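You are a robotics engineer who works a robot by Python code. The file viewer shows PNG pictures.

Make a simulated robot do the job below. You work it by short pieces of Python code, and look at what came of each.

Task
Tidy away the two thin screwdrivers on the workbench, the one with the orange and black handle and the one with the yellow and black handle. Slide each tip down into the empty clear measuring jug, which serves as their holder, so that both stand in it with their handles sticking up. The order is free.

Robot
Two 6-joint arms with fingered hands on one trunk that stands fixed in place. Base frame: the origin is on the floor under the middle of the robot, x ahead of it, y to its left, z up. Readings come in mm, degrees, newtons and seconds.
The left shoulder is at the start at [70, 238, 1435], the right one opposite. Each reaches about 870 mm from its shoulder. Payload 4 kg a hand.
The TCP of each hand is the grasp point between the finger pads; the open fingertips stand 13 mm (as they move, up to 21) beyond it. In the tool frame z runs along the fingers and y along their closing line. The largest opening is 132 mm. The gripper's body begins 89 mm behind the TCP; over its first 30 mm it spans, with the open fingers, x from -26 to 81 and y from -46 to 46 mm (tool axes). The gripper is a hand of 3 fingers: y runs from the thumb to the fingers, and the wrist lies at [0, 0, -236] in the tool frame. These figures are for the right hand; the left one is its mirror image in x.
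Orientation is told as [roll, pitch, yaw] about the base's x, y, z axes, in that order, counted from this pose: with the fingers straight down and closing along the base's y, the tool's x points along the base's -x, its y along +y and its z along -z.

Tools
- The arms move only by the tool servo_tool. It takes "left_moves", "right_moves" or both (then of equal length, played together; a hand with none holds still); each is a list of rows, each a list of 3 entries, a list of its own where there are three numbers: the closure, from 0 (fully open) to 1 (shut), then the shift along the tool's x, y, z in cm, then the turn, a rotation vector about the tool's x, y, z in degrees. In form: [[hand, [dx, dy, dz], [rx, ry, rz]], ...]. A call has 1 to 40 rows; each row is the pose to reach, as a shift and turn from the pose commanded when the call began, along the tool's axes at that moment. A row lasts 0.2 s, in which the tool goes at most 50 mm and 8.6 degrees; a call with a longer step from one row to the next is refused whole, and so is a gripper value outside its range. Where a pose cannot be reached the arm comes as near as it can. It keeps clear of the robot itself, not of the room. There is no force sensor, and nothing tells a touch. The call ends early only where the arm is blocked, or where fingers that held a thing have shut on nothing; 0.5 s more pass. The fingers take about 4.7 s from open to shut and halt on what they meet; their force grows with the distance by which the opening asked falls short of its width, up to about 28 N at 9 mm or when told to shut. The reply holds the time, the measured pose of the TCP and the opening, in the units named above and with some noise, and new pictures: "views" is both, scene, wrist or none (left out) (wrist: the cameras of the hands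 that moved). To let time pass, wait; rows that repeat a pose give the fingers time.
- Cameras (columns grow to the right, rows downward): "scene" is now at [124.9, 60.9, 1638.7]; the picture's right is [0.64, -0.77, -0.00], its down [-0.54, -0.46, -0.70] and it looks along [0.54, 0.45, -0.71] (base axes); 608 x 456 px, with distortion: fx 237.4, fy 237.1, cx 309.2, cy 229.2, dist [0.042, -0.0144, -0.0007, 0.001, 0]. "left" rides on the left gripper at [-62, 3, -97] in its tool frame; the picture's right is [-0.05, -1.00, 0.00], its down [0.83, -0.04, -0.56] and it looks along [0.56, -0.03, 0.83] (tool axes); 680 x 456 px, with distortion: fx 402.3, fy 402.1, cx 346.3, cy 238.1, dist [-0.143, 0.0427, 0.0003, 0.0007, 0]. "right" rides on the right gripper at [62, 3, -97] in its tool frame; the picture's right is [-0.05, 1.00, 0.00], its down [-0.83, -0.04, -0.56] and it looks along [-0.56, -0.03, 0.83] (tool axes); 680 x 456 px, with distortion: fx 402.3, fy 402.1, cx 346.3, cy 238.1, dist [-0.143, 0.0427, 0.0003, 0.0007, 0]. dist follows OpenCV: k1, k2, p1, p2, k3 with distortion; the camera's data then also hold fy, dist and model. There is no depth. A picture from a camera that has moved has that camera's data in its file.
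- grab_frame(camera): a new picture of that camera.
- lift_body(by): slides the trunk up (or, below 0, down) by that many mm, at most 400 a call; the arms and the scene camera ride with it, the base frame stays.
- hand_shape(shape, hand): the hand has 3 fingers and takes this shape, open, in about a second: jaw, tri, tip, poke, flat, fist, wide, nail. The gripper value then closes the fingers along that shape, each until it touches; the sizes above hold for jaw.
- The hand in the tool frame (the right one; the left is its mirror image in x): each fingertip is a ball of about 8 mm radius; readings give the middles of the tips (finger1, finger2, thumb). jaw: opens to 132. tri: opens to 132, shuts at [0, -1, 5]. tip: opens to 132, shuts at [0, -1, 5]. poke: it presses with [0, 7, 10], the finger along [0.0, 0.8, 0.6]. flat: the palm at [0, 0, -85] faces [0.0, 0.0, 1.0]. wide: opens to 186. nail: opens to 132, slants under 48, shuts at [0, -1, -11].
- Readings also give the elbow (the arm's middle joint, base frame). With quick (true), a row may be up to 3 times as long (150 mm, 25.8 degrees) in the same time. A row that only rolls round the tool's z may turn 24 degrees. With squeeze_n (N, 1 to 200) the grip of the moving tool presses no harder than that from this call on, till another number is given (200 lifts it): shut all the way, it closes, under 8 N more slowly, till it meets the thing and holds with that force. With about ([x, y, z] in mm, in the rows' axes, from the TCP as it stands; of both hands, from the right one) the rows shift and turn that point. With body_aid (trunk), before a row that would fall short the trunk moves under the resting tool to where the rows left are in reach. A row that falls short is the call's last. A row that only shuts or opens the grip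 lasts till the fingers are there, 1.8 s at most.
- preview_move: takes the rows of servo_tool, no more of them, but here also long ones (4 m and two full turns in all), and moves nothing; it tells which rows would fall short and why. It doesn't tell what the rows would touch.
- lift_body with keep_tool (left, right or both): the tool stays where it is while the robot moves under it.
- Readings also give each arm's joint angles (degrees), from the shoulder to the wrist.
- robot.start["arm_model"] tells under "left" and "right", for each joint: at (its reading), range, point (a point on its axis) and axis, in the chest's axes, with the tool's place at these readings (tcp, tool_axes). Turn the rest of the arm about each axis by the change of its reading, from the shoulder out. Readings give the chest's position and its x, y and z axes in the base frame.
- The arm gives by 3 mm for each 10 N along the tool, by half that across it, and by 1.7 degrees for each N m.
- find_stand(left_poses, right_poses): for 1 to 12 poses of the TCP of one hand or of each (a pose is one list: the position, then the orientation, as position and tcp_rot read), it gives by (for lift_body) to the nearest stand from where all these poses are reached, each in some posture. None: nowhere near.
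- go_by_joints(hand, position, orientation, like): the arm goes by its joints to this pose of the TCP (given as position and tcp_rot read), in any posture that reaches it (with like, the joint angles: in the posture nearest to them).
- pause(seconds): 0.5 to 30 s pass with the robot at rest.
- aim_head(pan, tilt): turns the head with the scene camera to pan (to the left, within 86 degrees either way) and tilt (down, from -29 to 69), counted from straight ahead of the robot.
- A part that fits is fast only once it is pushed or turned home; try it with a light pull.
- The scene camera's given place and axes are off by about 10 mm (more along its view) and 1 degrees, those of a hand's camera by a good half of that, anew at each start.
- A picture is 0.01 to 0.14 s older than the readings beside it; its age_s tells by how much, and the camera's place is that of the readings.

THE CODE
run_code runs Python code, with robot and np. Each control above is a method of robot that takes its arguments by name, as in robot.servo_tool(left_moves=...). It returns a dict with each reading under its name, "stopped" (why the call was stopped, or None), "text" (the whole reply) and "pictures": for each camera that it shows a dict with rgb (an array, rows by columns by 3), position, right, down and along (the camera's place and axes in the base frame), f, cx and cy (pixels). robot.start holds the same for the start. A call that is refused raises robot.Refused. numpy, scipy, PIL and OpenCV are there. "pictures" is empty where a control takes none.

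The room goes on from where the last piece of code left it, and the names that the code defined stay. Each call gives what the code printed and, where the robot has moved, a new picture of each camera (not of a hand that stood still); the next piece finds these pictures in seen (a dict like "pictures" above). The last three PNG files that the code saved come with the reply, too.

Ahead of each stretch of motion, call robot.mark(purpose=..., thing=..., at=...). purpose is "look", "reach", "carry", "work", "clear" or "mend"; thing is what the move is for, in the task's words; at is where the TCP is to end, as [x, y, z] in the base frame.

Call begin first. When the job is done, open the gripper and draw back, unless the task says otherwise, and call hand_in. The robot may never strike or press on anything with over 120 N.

Request:
begin()

```text
The code runs in /workdir/runs/start0.
clock: 0.0
left_position: [406.7, 477.3, 1330.9]
left_tcp_rot: [-0.1, 0.0, 0.0]
left_finger_gap: 131.9
left_shape: jaw
left_fingertips: [[-12.2, 73.6, 5.2], [11.9, 75.3, 5.4], [-0.3, -74.5, 3.5]]
left_joint angles: [4.0, 115.0, 0.0, 106.0, -64.9, 87.1, -75.6]
left_elbow: [88.3, 528.0, 1572.7]
right_position: [656.9, -237.4, 1160.5]
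right_tcp_rot: [-0.1, 0.1, 0.0]
right_finger_gap: 132.0
right_shape: jaw
right_fingertips: [[12.3, 73.8, 5.9], [-11.8, 74.4, 4.9], [0.0, -74.6, 4.1]]
right_joint angles: [57.5, 0.0, 0.0, 58.3, 0.0, -115.7, -90.0]
right_elbow: [354.5, -237.2, 1288.9]
trunk travel left (down, up): [-881.0, 59.0]
chest position: [3.8, 1.0, 1434.3]
chest axes: [[1.0, 0.0, -0.0028], [0.0, 1.0, -0.0011], [0.0028, 0.0011, 1.0]]
head pan, tilt: [40.1, 45.0]
at 0 s; pictures: scene, right, left
```

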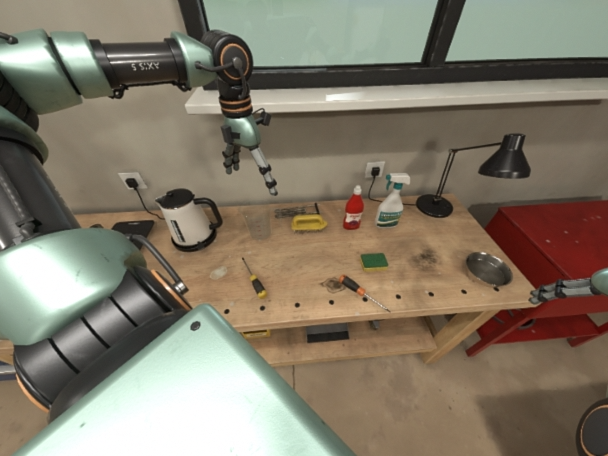

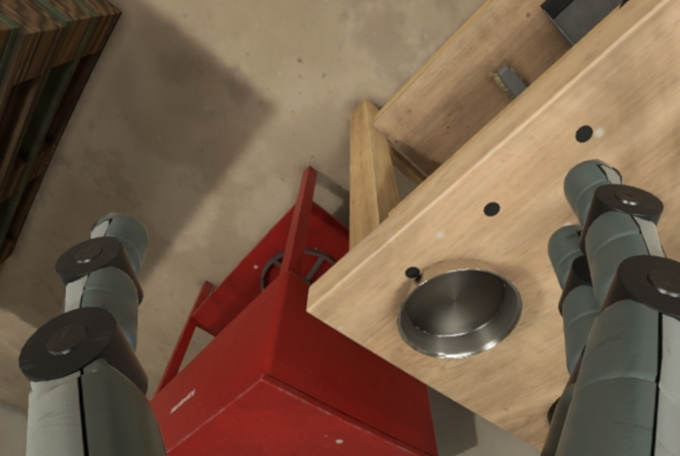

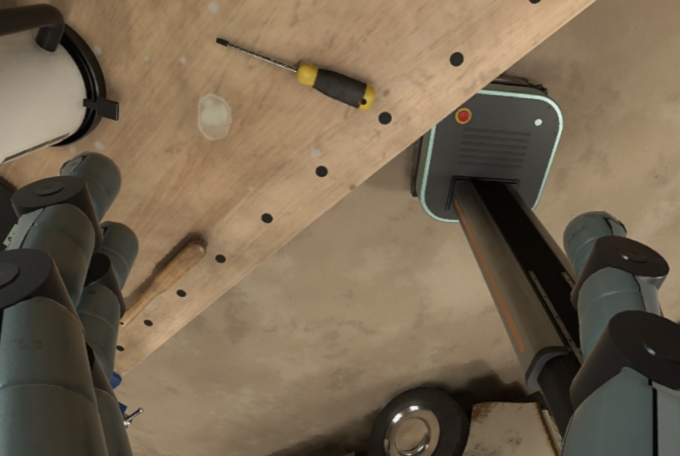

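```python
import cv2, json
from PIL import Image
st=robot.start
print(st.keys())
for k,v in st['pictures'].items():
    print(k,{a:(b if a!='rgb' else b.shape) for a,b in v.items()})
print(st['arm_model'])
def crop(p,x0,y0,x1,y1,s,name):
    im=Image.fromarray(p['rgb'] if isinstance(p,dict) else p).crop((x0,y0,x1,y1)).resize(((x1-x0)*s,(y1-y0)*s),Image.BICUBIC)
    im.save(name)
crop(st['pictures']['scene'],200,170,430,330,5,'a.png')
crop(st['pictures']['left'],180,0,440,160,4,'b.png')
```

```text
dict_keys(['stopped', 'text', 'clock', 'left_position', 'left_tcp_rot', 'left_finger_gap', 'left_shape', 'left_fingertips', 'left_joint angles', 'left_elbow', 'right_position', 'right_tcp_rot', 'right_finger_gap', 'right_shape', 'right_fingertips', 'right_joint angles', 'right_elbow', 'trunk travel left (down, up)', 'chest position', 'chest axes', 'head pan, tilt', 'pictures', 'arm_model'])
scene {'position': array([ 124.9,   60.9, 1638.7]), 'right': array([ 0.6437, -0.7653, -0.001 ]), 'down': array([-0.5434, -0.4561, -0.7048]), 'along': array([ 0.5389,  0.4542, -0.7095]), 'f': 237.4, 'cx': 309.2, 'cy': 229.2, 'fy': 237.1, 'dist': array([ 0.042 , -0.0144, -0.0007,  0.001 ,  0.    ]), 'model': 'radial', 'age_s': 0.118, 'rgb': (456, 608, 3)}
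right {'position': array([ 594.7, -233.9, 1256.8]), 'right': array([ 0.0518,  0.9986, -0.0015]), 'down': array([ 0.8316, -0.0424,  0.5538]), 'along': array([ 0.553 , -0.03  , -0.8327]), 'f': 402.3, 'cx': 346.3, 'cy': 238.1, 'fy': 402.1, 'dist': array([-0.143 ,  0.0427,  0.0003,  0.0007,  0.    ]), 'model': 'radial', 'age_s': 0.1, 'rgb': (456, 680, 3)}
left {'position': array([ 468.5,  480.6, 1428.5]), 'right': array([ 0.0522, -0.9987, -0.0014]), 'down': array([-0.8301, -0.0442,  0.5558]), 'along': array([-0.5551, -0.0278, -0.8313]), 'f': 402.3, 'cx': 346.3, 'cy': 238.1, 'fy': 402.1, 'dist': array([-0.143 ,  0.0427,  0.0003,  0.0007,  0.    ]), 'model': 'radial', 'age_s': 0.104, 'rgb': (456, 680, 3)}
{'left': {'at': [3.99, 115.0, 0.0, 105.95, -64.9, 87.09, -75.57], 'range': [[-66.0, 170.0], [-23.0, 147.0], [0.0, 0.0], [2.0, 144.0], [-164.0, 164.0], [-115.0, 115.0], [-172.0, 172.0]], 'point': [[66.0, 166.3, 0.8], [66.0, 236.1, 0.9], [63.1, 323.3, 41.5], [86.1, 526.5, 138.5], [191.0, 527.4, 146.5], [398.5, 474.0, 136.6], [398.8, 474.1, 81.6]], 'axis': [[0.0, -1.0, -0.0011], [0.9974, -0.0001, 0.0724], [0.0, 0.0, 0.0], [0.0656, 0.4236, -0.9035], [-0.9674, 0.249, 0.0465], [0.2494, 0.9684, 0.0028], [-0.0048, -0.0016, 1.0]], 'slides': [False, False, False, False, False, False, False], 'tcp': [399.7, 474.4, -99.8], 'tool_axes': [[-1.0, 0.0002, -0.0048], [0.0002, 1.0, 0.0016], [0.0048, 0.0016, -1.0]]}, 'right': {'at': [57.51, 0.02, 0.0, 58.26, 0.01, -115.66, -90.0], 'range': [[-66.0, 170.0], [-23.0, 147.0], [0.0, 0.0], [2.0, 144.0], [-164.0, 164.0], [-115.0, 115.0], [-172.0, 172.0]], 'point': [[66.0, -169.4, 0.4], [66.0, -239.2, 0.4], [147.3, -239.2, -51.1], [352.9, -239.1, -145.8], [456.8, -239.2, -128.5], [649.7, -239.3, -34.7], [649.9, -239.2, -89.7]], 'axis': [[0.0, -1.0, -0.0011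], [-0.5348, 0.0009, -0.845], [0.0, 0.0, 0.0], [-0.0002, -1.0, -0.0009], [0.8993, -0.0006, 0.4372], [-0.0001, -1.0, -0.0011], [0.0046, 0.0011, -1.0]], 'slides': [False, False, False, False, False, False, False], 'tcp': [650.8, -239.0, -271.1], 'tool_axes': [[-1.0, 0.0002, -0.0046], [0.0002, 1.0, 0.0011], [0.0046, 0.0011, -1.0]]}}
at 0 s; pictures: a.png, b.png
```

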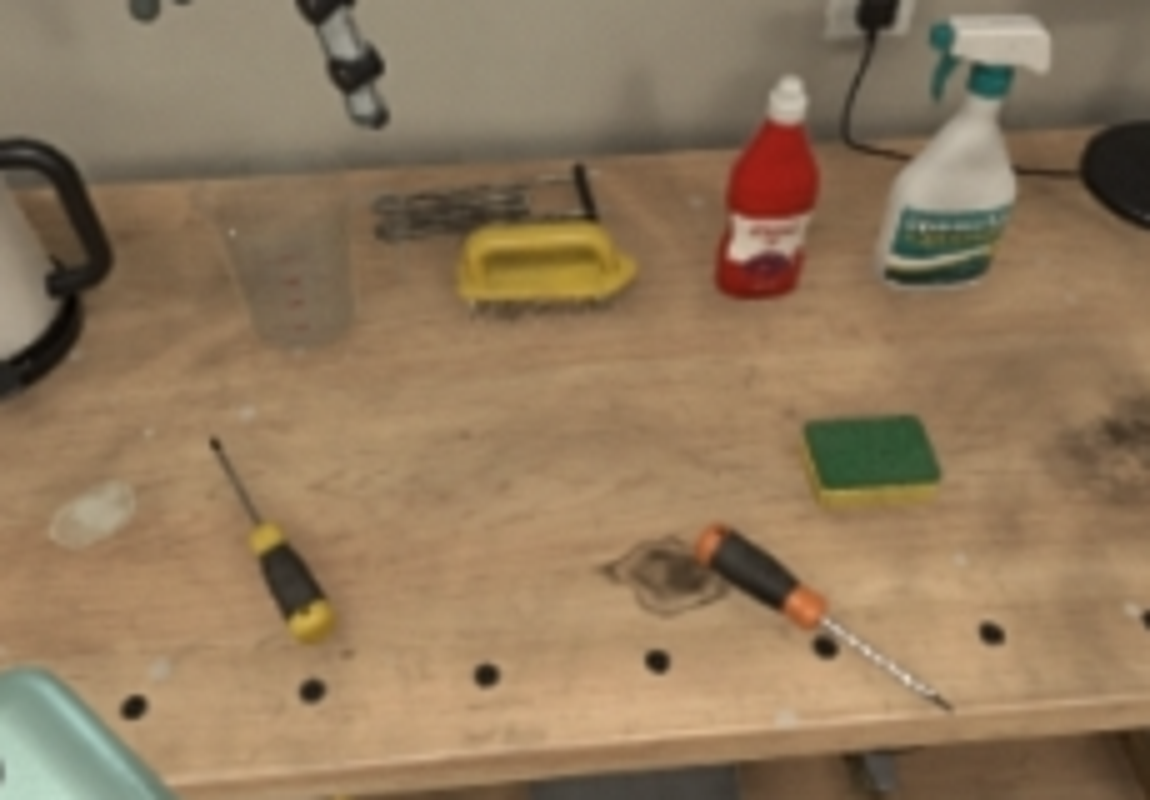

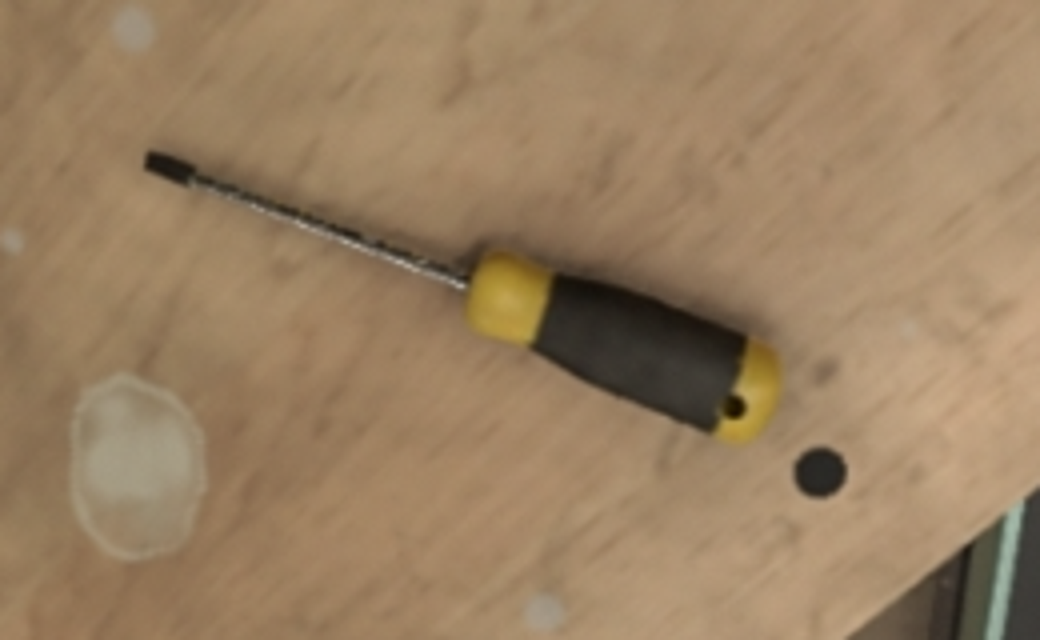

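```python
def ray(p,u,v):
    K=np.array([[p['f'],0,p['cx']],[0,p['fy'],p['cy']],[0,0,1]])
    x,y=cv2.undistortPointsIter(np.array([[[u,v]]],float),K,np.array(p['dist']),None,None,(3,100,1e-9))[0,0]
    d=x*np.array(p['right'])+y*np.array(p['down'])+np.array(p['along'])
    return np.array(p['position'],float),d/np.linalg.norm(d)
def onz(p,u,v,z):
    o,d=ray(p,u,v); return o+d*(z-o[2])/d[2]
def tri(*rs):
    A=np.zeros((3,3));b=np.zeros(3)
    for o,d in rs:
        M=np.eye(3)-np.outer(d,d);A+=M;b+=M@o
    X=np.linalg.solve(A,b)
    return X,[round(float(np.linalg.norm(np.cross(X-o,d))),1) for o,d in rs]
def proj(p,X):
    X=np.atleast_2d(X)-np.array(p['position'])
    C=np.stack([X@p['right'],X@p['down'],X@p['along']],1)
    K=np.array([[p['f'],0,p['cx']],[0,p['fy'],p['cy']],[0,0,1]])
    return cv2.projectPoints(C,np.zeros(3),np.zeros(3),K,np.array(p['dist']))[0][:,0]
np.set_printoptions(precision=1,suppress=True)
S0,L0,R0=[st['pictures'][k] for k in('scene','left','right')]
cs=lambda u,v:(200+(u+.5)/5-.5,170+(v+.5)/5-.5)
cl=lambda u,v:(180+(u+.5)/4-.5,(v+.5)/4-.5)
for n,a,b in [('ytip',cs(212,437),cl(147,160)),('yneck',cs(260,527),cl(468,286)),('hole',cs(312,690),cl(820,472)),('hole2',cs(486,675),(457,59)),('hole0',cs(134,707),(321,171.5)),('stain',cs(94,514),cl(137,467)),('spot',cs(247,412),cl(133,30)),('spot2',cs(160,668),cl(545,612))]:
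    print(n,*tri(ray(S0,*a),ray(L0,*b)))
crop(S0,400,230,560,330,6,'a.png')
crop(S0,230,190,290,250,14,'b.png')
```

```text
ytip [400.9 640.3 895. ] [0.2, 0.2]
yneck [366.7 538.7 906. ] [0.5, 0.5]
hole [309.2 421.5 893.6] [0.2, 0.2]
hole2 [391.3 338.3 896. ] [1.5, 1.5]
hole0 [225.9 504.2 892.6] [1.6, 1.6]
stain [300.  654.9 888.9] [0.3, 0.3]
spot [438.  643.7 888.5] [0.6, 0.6]
spot2 [254.1 512.7 892.9] [0.7, 0.7]
at 0 s; pictures: a.png, b.png
```

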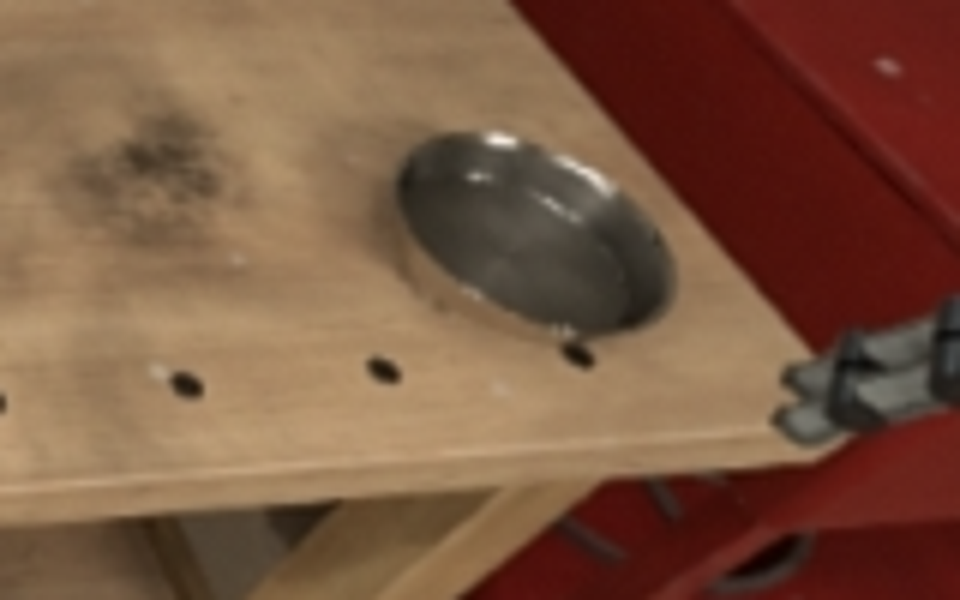

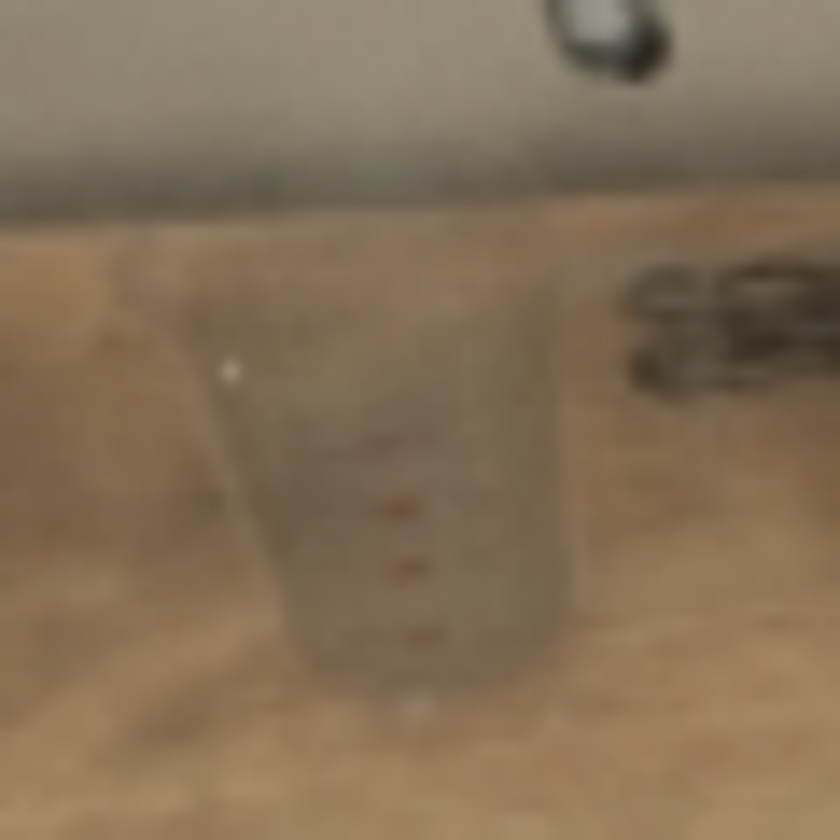

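```python
c2=lambda u,v:(400+(u+.5)/6-.5,230+(v+.5)/6-.5)
for n,a,b in [('h1',c2(186,384),(584,133)),('h2',c2(383,369),(491.5,209)),('h3',c2(577,354),(413,273.5))]:
    print(n,*tri(ray(S0,*a),ray(R0,*b)))
def avg(cam,n=12):
    ps=[robot.grab_frame(camera=cam)['pictures'][cam] for i in range(n)]
    p=dict(ps[0]);p['f32']=np.mean([q['rgb'].astype(np.float32) for q in ps],0);p['rgb']=p['f32'].round().astype(np.uint8)
    for k in('position','right','down','along'): p[k]=np.mean([q[k] for q in ps],0)
    return p
def enh(p,x0,y0,x1,y1,s,name,lo=2,hi=98):
    a=p.get('f32',p['rgb'].astype(np.float32))[y0:y1,x0:x1]
    a=cv2.resize(a,None,fx=s,fy=s,interpolation=cv2.INTER_CUBIC)
    l,h=np.percentile(a,[lo,hi],axis=(0,1))
    Image.fromarray((np.clip((a-l)/(h-l),0,1)*255).astype(np.uint8)).save(name)
S1=avg('scene',16)
print(S1['position'],S1['along'])
enh(S1,230,190,290,250,14,'a.png',5,95)
for n,a,z in [('otip',cs(953,709),896),('oneck',cs(822,620),906),('oend',cs(700,535),908),('yend',cs(320,637),908),('jugfront',(260.5,239.5),893),('jugL',(251.8,236.5),893),('jugR',(270.7,233),893)]:
    print(n,onz(S0,*a,z))
```

```text
h1 [740.4  12.2 861.9] [4.1, 4.1]
h2 [835.3 -73.8 851.9] [3.9, 3.9]
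h3 [ 937.1 -162.   838.1] [2.6, 2.6]
[ 124.9   60.9 1638.7] [ 0.5  0.5 -0.7]
otip [569.2  91.2 896. ]
oneck [564.2 187.3 906. ]
oend [565.5 289.1 908. ]
yend [334.3 438.9 908. ]
jugfront [511.3 656.8 893. ]
jugL [499.1 698.4 893. ]
jugR [565.6 651.7 893. ]
at 0 s; pictures: a.png
```

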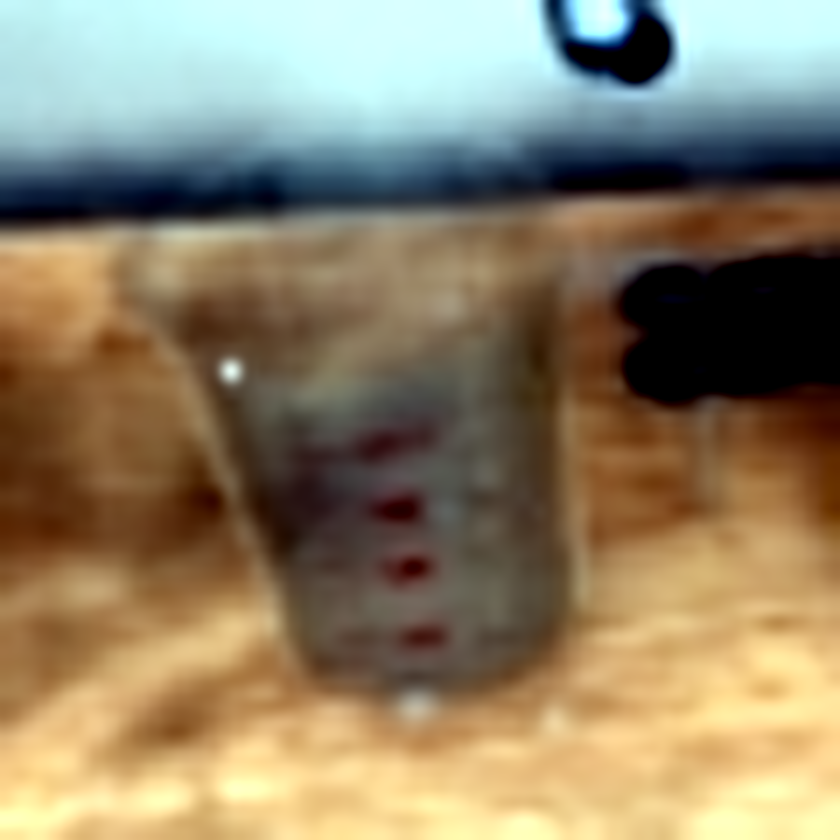

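```python
from scipy.spatial.transform import Rotation as Rot
from scipy.optimize import least_squares
L1=avg('left',6);R1=avg('right',6)
def blob(p,u,v,r,dark=True):
    g=p.get('f32',p['rgb'].astype(np.float32))
    g=g[...,0] if dark else g[...,2]
    for it in range(3):
        x0,y0=max(int(round(u))-r,0),max(int(round(v))-r,0)
        a=g[y0:y0+2*r+1,x0:x0+2*r+1]
        bg=np.median(np.r_[a[0],a[-1],a[:,0],a[:,-1]])
        w=(bg-a) if dark else (a-bg)
        w=np.clip(w-0.25*w.max(),0,0.5*w.max())
        yy,xx=np.mgrid[:a.shape[0],:a.shape[1]]
        u,v=x0+(w*xx).sum()/w.sum(),y0+(w*yy).sum()/w.sum()
    return float(u),float(v)
for p,n in((S0,'scene'),(S1,'scene'),(L0,'left'),(L1,'left'),(R0,'right'),(R1,'right')): p['cam']=n
obs=[]  # (picture, name, uv)
for i,uv in [(0,cs(134,707)),(1,cs(312,690)),(2,cs(486,675)),(3,cs(657,661)),(5,cs(991,633)),(6,c2(186,384)),(7,c2(383,369))]:
    obs.append((S1,('h',i),blob(S1,*uv,5)))
obs.append((S1,('h',8),c2(577,354)))
for i,uv,r in [(2,(457,59),12),(1,(385,118),9),(0,(321,171.5),10),(-1,(267,218),9),(-2,(220,258),8),(-3,(181,293),7),(-4,(149,323),7)]:
    obs.append((L1,('h',i),blob(L1,*uv,r)))
for i,uv,r in [(6,(584,133),13),(7,(491.5,209),13)]:
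    obs.append((R1,('h',i),blob(R1,*uv,r)))
obs.append((R1,('h',8),(413,273.5)))
for o in obs: print(o[0]['cam'],o[1],np.array(o[2]),onz(o[0],*o[2],885))
crop(S1,205,125,295,205,11,'a.png')
crop(L1,30,130,170,290,6,'b.png')
crop(L1,540,190,680,300,6,'c.png')
```

```text
scene ('h', 0) [226.2 311.2] [227.2 507.4 885. ]
scene ('h', 1) [262.  307.7] [311.  425.4 885. ]
scene ('h', 2) [296.8 304.6] [394.2 343.3 885. ]
scene ('h', 3) [331.  301.8] [477.2 260.7 885. ]
scene ('h', 5) [397.9 296.3] [643.4  96.5 885. ]
scene ('h', 6) [430.6 293.8] [726.1  15.  885. ]
scene ('h', 7) [463.5 291.3] [809.2 -67.5 885. ]
scene ('h', 8) [495.8 288.6] [ 892.8 -148.5  885. ]
left ('h', 2) [456.2  58.7] [391.2 335.5 885. ]
left ('h', 1) [384.6 117.7] [306.7 420.5 885. ]
left ('h', 0) [321.1 171. ] [222.  505.5 885. ]
left ('h', -1) [266.5 217.8] [137.4 590.5 885. ]
left ('h', -2) [220.  258.3] [ 52.7 675.8 885. ]
left ('h', -3) [180.8 292.9] [-32.  760.9 885. ]
left ('h', -4) [147.8 322.5] [-116.8  846.   885. ]
right ('h', 6) [583.7 133.5] [728.9  -5.5 885. ]
right ('h', 7) [491.4 208.9] [811.7 -89.3 885. ]
right ('h', 8) [413.  273.5] [ 895.9 -171.   885. ]
at 0 s; pictures: a.png, b.png, c.png
```

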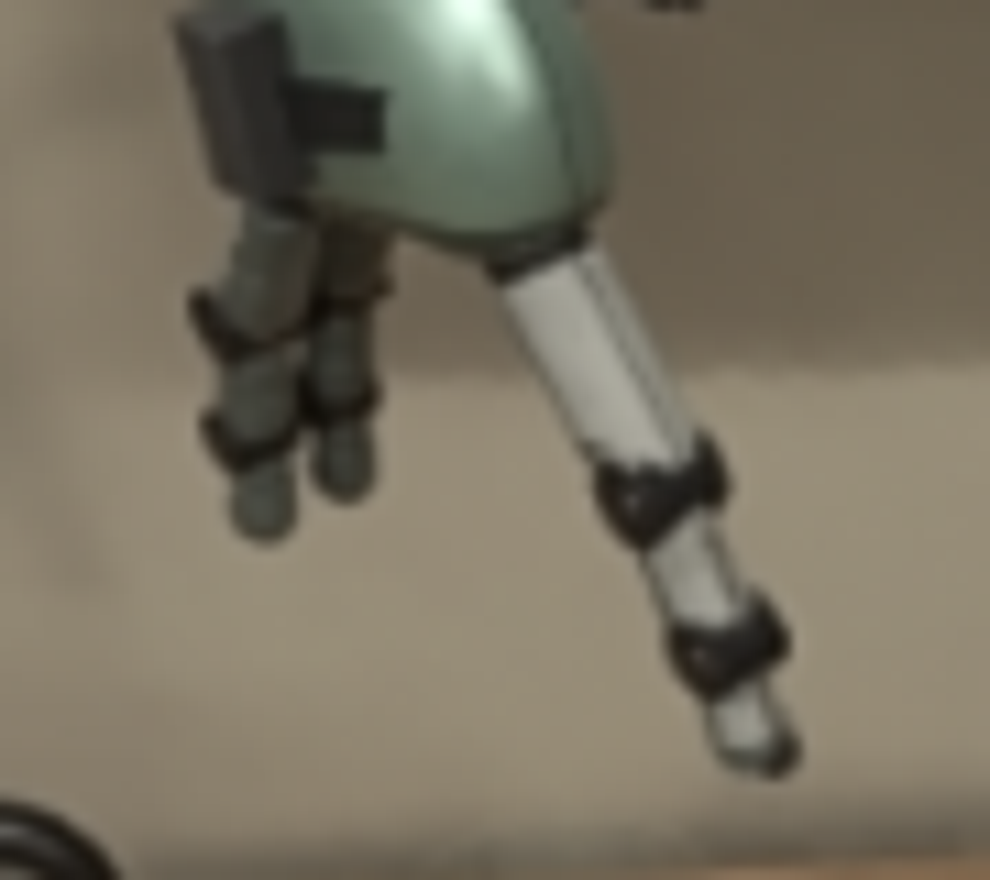

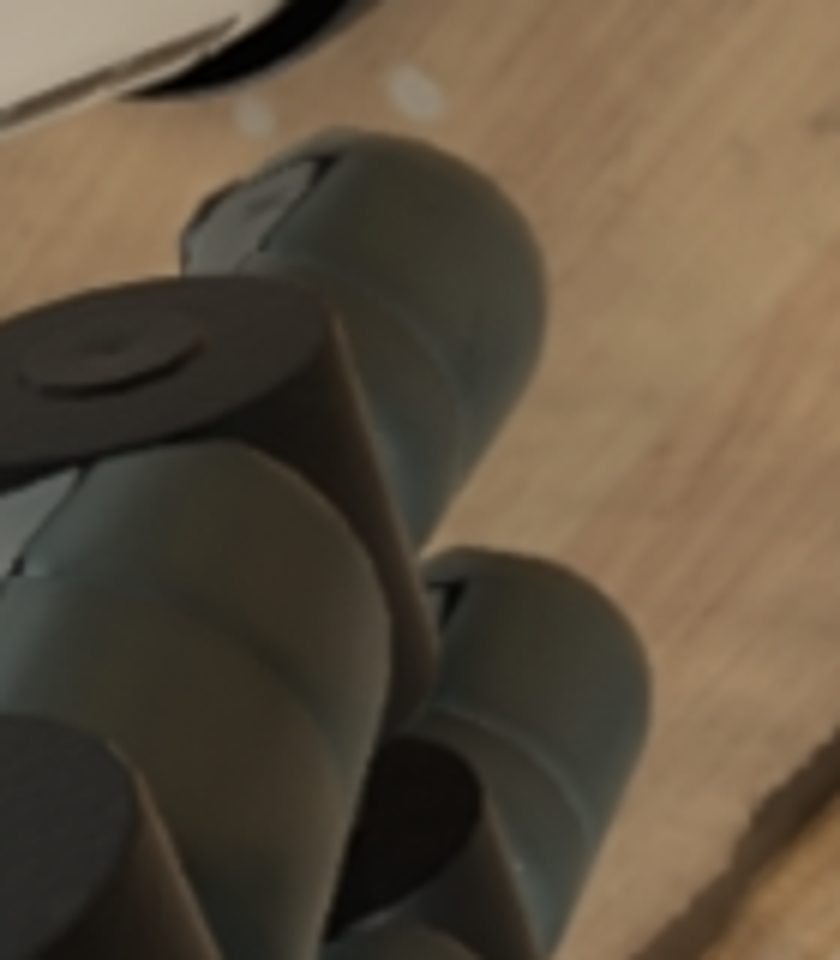

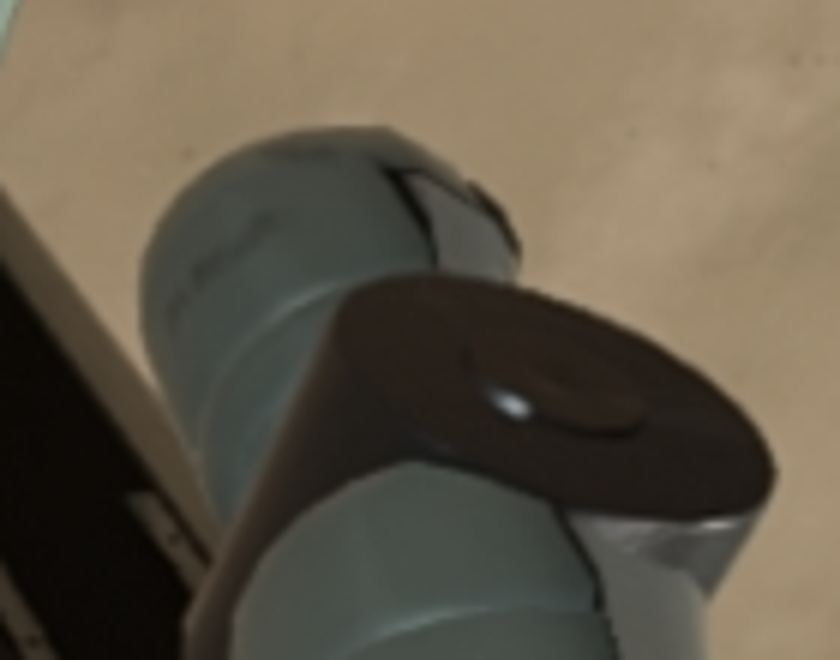

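```python
B0=np.diag([-1.,1,-1])
def Rof(rpy): return Rot.from_euler('xyz',rpy,degrees=True).as_matrix()@B0
def rpyof(R): return Rot.from_matrix(R@B0).as_euler('xyz',degrees=True)
def pose(r,h): return np.array(r[h+'_position'],float),Rof(r[h+'_tcp_rot'])
tipsR=np.array([[12,74.3,5],[-12,74.3,5],[0,-74.6,4]]);tipsL=tipsR*[-1,1,1]
pl,Rl=pose(st,'left');pr,Rr=pose(st,'right')
TL=pl+tipsL@Rl.T;TR=pr+tipsR@Rr.T
print(proj(L1,TL),proj(R1,TR),proj(S1,TL),proj(S1,TR))
def sphere_outline(p,X,r):
    o=np.array(p['position']);d=X-o;D=np.linalg.norm(d);d=d/D
    a=np.cross(d,[0.3,0.5,0.1]);a/=np.linalg.norm(a);b=np.cross(d,a)
    t=np.linspace(0,2*np.pi,40)
    return proj(p,X+r/np.sqrt(1-(r/D)**2)*(np.outer(np.cos(t),a)+np.outer(np.sin(t),b)))
def draw(p,lines,x0,y0,x1,y1,s,name,en=None):
    a=p.get('f32',p['rgb'].astype(np.float32))[y0:y1,x0:x1]
    a=cv2.resize(a,None,fx=s,fy=s,interpolation=cv2.INTER_CUBIC)
    if en:
        l,h=np.percentile(a,en,axis=(0,1));a=(a-l)/(h-l)*255
    a=np.ascontiguousarray(np.clip(a,0,255).astype(np.uint8))
    for l in lines:
        q=((np.atleast_2d(l)-[x0,y0]+.5)*s-.5).round().astype(np.int32)
        if len(q)==1: cv2.circle(a,tuple(int(t) for t in q[0]),3,(255,0,255),-1)
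        else: cv2.polylines(a,[q],False,(0,255,0),1,cv2.LINE_AA)
    Image.fromarray(a).save(name)
draw(L1,[sphere_outline(L1,X,8.3) for X in TL],0,120,680,300,2,'a.png')
draw(R1,[sphere_outline(R1,X,8.3) for X in TR],0,120,680,300,2,'b.png')
draw(S1,[sphere_outline(S1,X,8.3) for X in np.r_[TL,TR]],200,140,570,320,4,'c.png')
```

```text
[[ 96.2 173.7]
 [116.4 241.3]
 [583.4 232.9]] [[599.6 178.1]
 [578.8 246. ]
 [108.9 236.7]] [[235.5 164.7]
 [227.6 168.6]
 [273.2 189. ]] [[547.  304.1]
 [548.3 296.3]
 [643.1 345.8]]
at 0 s; pictures: a.png, b.png, c.png
```

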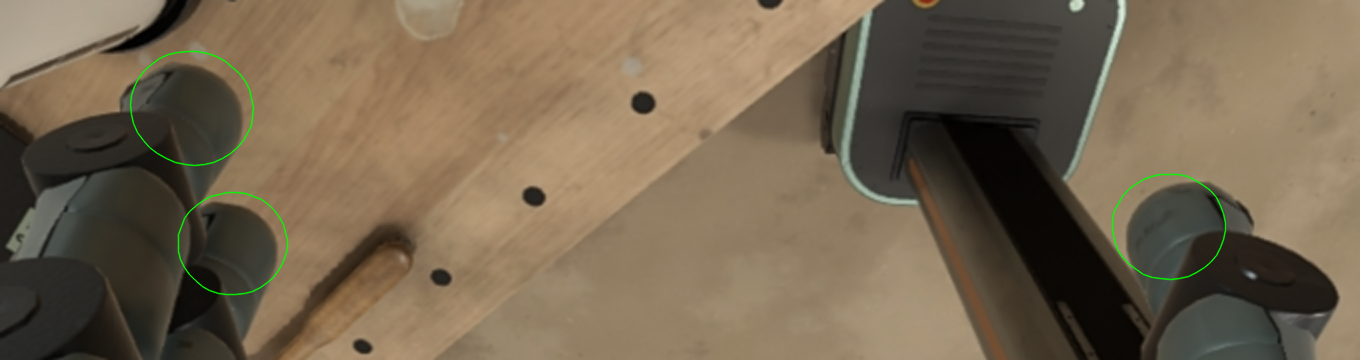

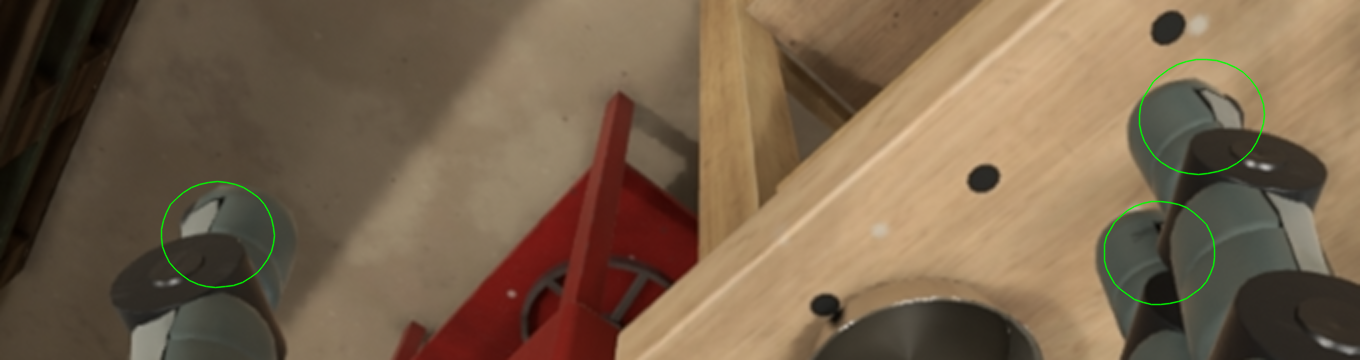

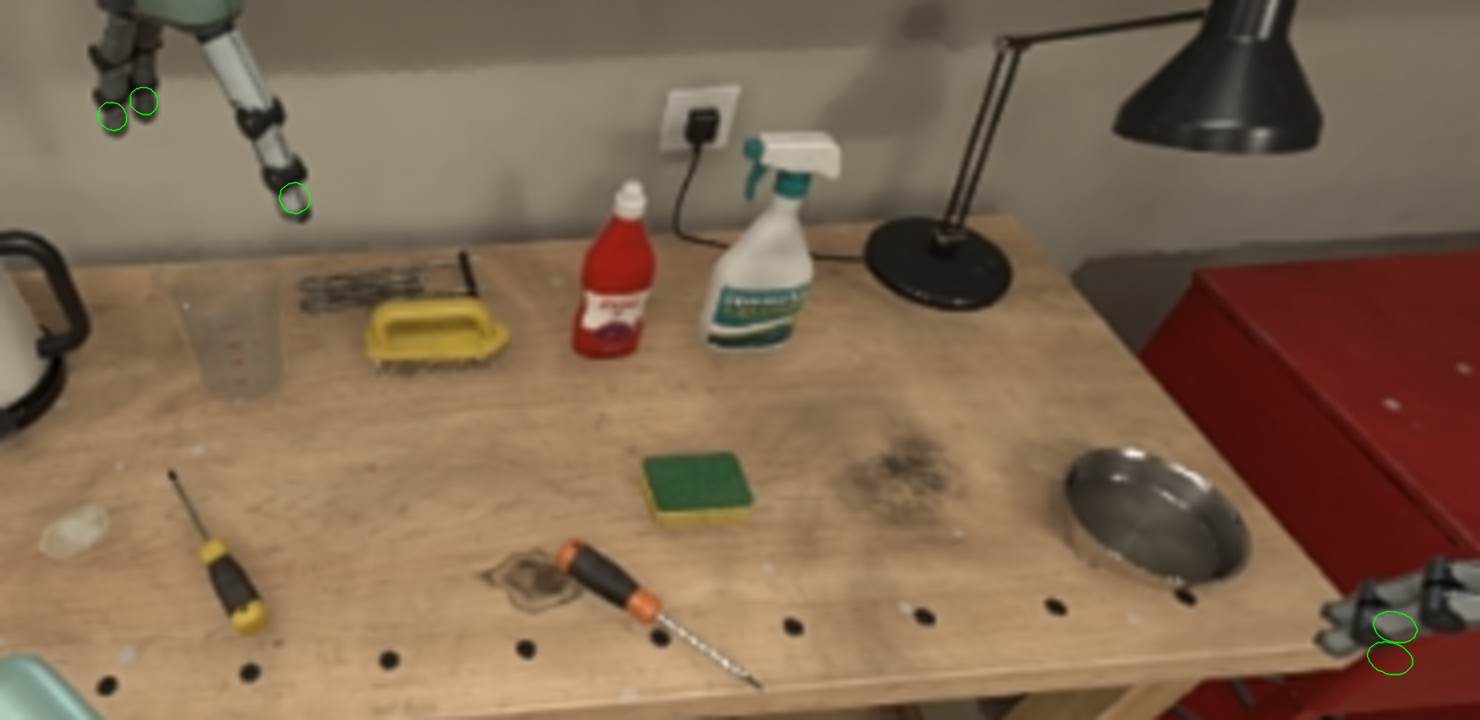

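```python
fixed=[] # (picture, X, uv, sigma)
c3=lambda u,v:(205+(u+.5)/11-.5,125+(v+.5)/11-.5)
for X,uv in zip(TL,[c3(343,468),c3(263,508),c3(752,732)]): fixed.append((S1,X,uv,0.8))
for X,uv in zip(TR[:2],[(534,299.6),(534.8,293.2)]): fixed.append((S1,X,uv,1.3))
for X,uv in zip(TL,[(91,180),(111,246),(591,237)]): fixed.append((L1,X,uv,4))
for X,uv in zip(TR,[(594,187),(575,250),(119,239)]): fixed.append((R1,X,uv,4))
obs+=[(S1,('t','spot'),blob(S1,*cs(247,412),3,False)),(L1,('t','spot'),cl(133,30)),(S1,('t','spot2'),cs(160,668)),(L1,('t','spot2'),cl(545,612)),(S1,('t','stain'),cs(94,514)),(L1,('t','stain'),cl(137,467)),(S1,('t','spot3'),c2(500,387)),(R1,('t','spot3'),(439.5,235))]
cams=['scene','left','right']
cal={c:np.zeros(6) for c in cams}
def corr(p,e=None):
    e=cal[p['cam']] if e is None else e
    M=np.stack([p['right'],p['down'],p['along']],1)
    U,_,Vt=np.linalg.svd(M);M=U@Vt
    q=dict(p);q['position']=np.array(p['position'])+M@e[:3]
    M=M@Rot.from_rotvec(e[3:],degrees=True).as_matrix()
    q['right'],q['down'],q['along']=M.T
    return q
def bundle(verbose=True):
    global ZT,PT
    names=sorted({o[1] for o in obs if o[1][0]!='h'})
    pics=[]
    for o in obs+fixed:
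        if not any(o[0] is q for q in pics): pics.append(o[0])
    ix=lambda p:[i for i,q in enumerate(pics) if q is p][0]
    x0=[0]*18+[885,222,505,84.8,-84.8]
    off={}
    for n in names:
        o=[o for o in obs if o[1]==n][0];off[n]=len(x0)
        x0+=list(onz(o[0],*o[2],885)[:2]) if n[0]=='t' else list(tri(*[ray(o[0],*o[2]) for o in obs if o[1]==n])[0])
    po=len(x0);x0+=[0]*(6*len(pics))
    def pt(x,n):
        if n[0]=='h': return np.r_[x[19:21]+n[1]*x[21:23],x[18]]
        if n[0]=='t': return np.r_[x[off[n]:off[n]+2],x[18]]
        return x[off[n]:off[n]+3]
    def res(x):
        P=[corr(p,x[6*cams.index(p['cam']):][:6]+x[po+6*i:po+6*i+6]) for i,p in enumerate(pics)]
        r=[]
        for p,n,uv in obs: r+=list((proj(P[ix(p)],pt(x,n))[0]-uv)/((0.3 if p['cam']=='scene' else 0.6)*(1 if n[0]=='h' else 1.7)))
        for p,X,uv,s in fixed: r+=list((proj(P[ix(p)],X)[0]-uv)/s)
        r+=list(x[:6]/[7,7,12,.7,.7,.7])+list(x[6:12]/[3,3,5,.4,.4,.4])+list(x[12:18]/[3,3,5,.4,.4,.4])
        r+=list((x[po:].reshape(-1,6)/[.4,.4,.4,.07,.07,.07]).ravel())
        return np.array(r)
    s=least_squares(res,np.array(x0,float))
    sd=np.sqrt(np.diag(np.linalg.inv(s.jac.T@s.jac)))
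    for i,c in enumerate(cams):
        cal[c]=s.x[6*i:6*i+6];print(c,cal[c].round(2).tolist(),sd[6*i:6*i+6].round(2).tolist())
    ZT=s.x[18];print('ZT',ZT,sd[18],'holes',s.x[19:23],np.linalg.norm(s.x[21:23]),'cost',s.cost)
    PT={n:pt(s.x,n) for n in names}
    if verbose: print(s.fun[:2*(len(obs)+len(fixed))])
bundle()
```

```text
scene [-1.16, -4.02, -20.32, -0.35, 0.48, 0.22] [2.6, 3.44, 1.95, 0.29, 0.19, 0.14]
left [-0.64, -1.55, 3.17, 0.02, 0.11, -0.05] [1.08, 0.92, 1.11, 0.21, 0.23, 0.16]
right [-0.63, -1.61, -4.26, -0.2, -0.14, 0.19] [1.28, 1.04, 1.28, 0.26, 0.31, 0.2]
ZT 882.3933555655348 2.333899004061841 holes [222.2 505.   84.5 -84.7] 119.66694741991762 cost 6.828446448517555
[ 0.1 -0.4 -0.1  0.2  0.1  0.2 -0.2 -0.2 -0.3 -0.2  0.2 -0.2 -0.4 -0.4
  0.1  0.5 -0.   0.  -0.   0.1  0.  -0.  -0.   0.1  0.2  0.   0.1  0.
  0.1 -0.  -0.  -0.1  0.8  0.6 -1.  -0.4  0.   0.2 -0.1 -0.   0.   0.4
 -0.2 -0.2  0.2  0.3 -0.2  0.   0.1  0.4  0.2  0.2  0.1 -0.2 -0.3  0.
 -0.1 -0.3  0.2  0.2  0.6 -0.5 -0.1 -0.7  0.2  0.1 -0.2  0.3  0.  -0.9
 -0.1 -0.4  0.1  0.6]
at 0 s; pictures: none, as the robot has not moved
```

```python
S=corr(S1);L=corr(L1)
for n,a,b in [('ytip',cs(212,437),cl(147,160)),('yneck',cs(260,527),cl(468,286))]:
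    print(n,*tri(ray(S,*a),ray(L,*b)))
for n,uv,z in [('tip',cl(147,160),4),('neck',cl(468,286),12),('end',cl(775,400),17),('w1a',cl(554,275),13),('w1b',cl(531,347),13),('w2a',cl(665,300),16),('w2b',cl(630,402),16),('w3a',cl(746,335),17),('w3b',cl(711,433),17)]:
    print(n,onz(L,*uv,ZT+z))
for n,a,z in [('otip',cs(953,709),4),('oneck',cs(822,620),12),('oend',cs(700,535),15),('yend',cs(320,637),17),('jugfront',(260.5,239.5),0),('jugL',(251.8,236.5),0),('jugR',(270.7,233),0),('kettle',(194,238),0),('kettle handle',(220,220),80),('brush',(308,229),0),('sponge',(375,260),25),('wall',(260,205),0),('wall2',(440,194),0)]:
    print(n,onz(S,*a,ZT+z))
def circ(c,r,z):
    t=np.linspace(0,2*np.pi,60);return np.c_[c[0]+r*np.cos(t),c[1]+r*np.sin(t),0*t+z]
J=np.array([548,695])
draw(S,[proj(S,circ(J,40,ZT)),proj(S,circ(J,54,ZT+140))],230,190,290,250,14,'a.png',(5,95))
crop(S1,330,265,400,320,14,'b.png')
```

```text
ytip [400.6 640.  890.7] [0.2, 0.2]
yneck [365.9 538.7 899.2] [0.2, 0.2]
tip [399.8 641.5 886.4]
neck [365.2 539.  894.4]
end [334.9 439.1 899.4]
w1a [369.9 511.8 895.4]
w1b [346.9 518.6 895.4]
w2a [364.5 476.4 898.4]
w2b [331.4 486.  898.4]
w3a [355.2 450.1 899.4]
w3b [322.8 459.1 899.4]
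otip [573.3  76.8 886.4]
oneck [570.  176.5 894.4]
oend [571.3 281.6 897.4]
yend [332.8 437.4 899.4]
jugfront [517.  660.1 882.4]
jugL [504.6 703.  882.4]
jugR [572.8 654.3 882.4]
kettle [338.7 889.1 882.4]
kettle handle [442.  811.7 962.4]
brush [699.2 541.7 882.4]
sponge [716.7 215.7 907.4]
wall [675.  837.5 882.4]
wall2 [1342.4  172.   882.4]
at 0 s; pictures: a.png, b.png
```

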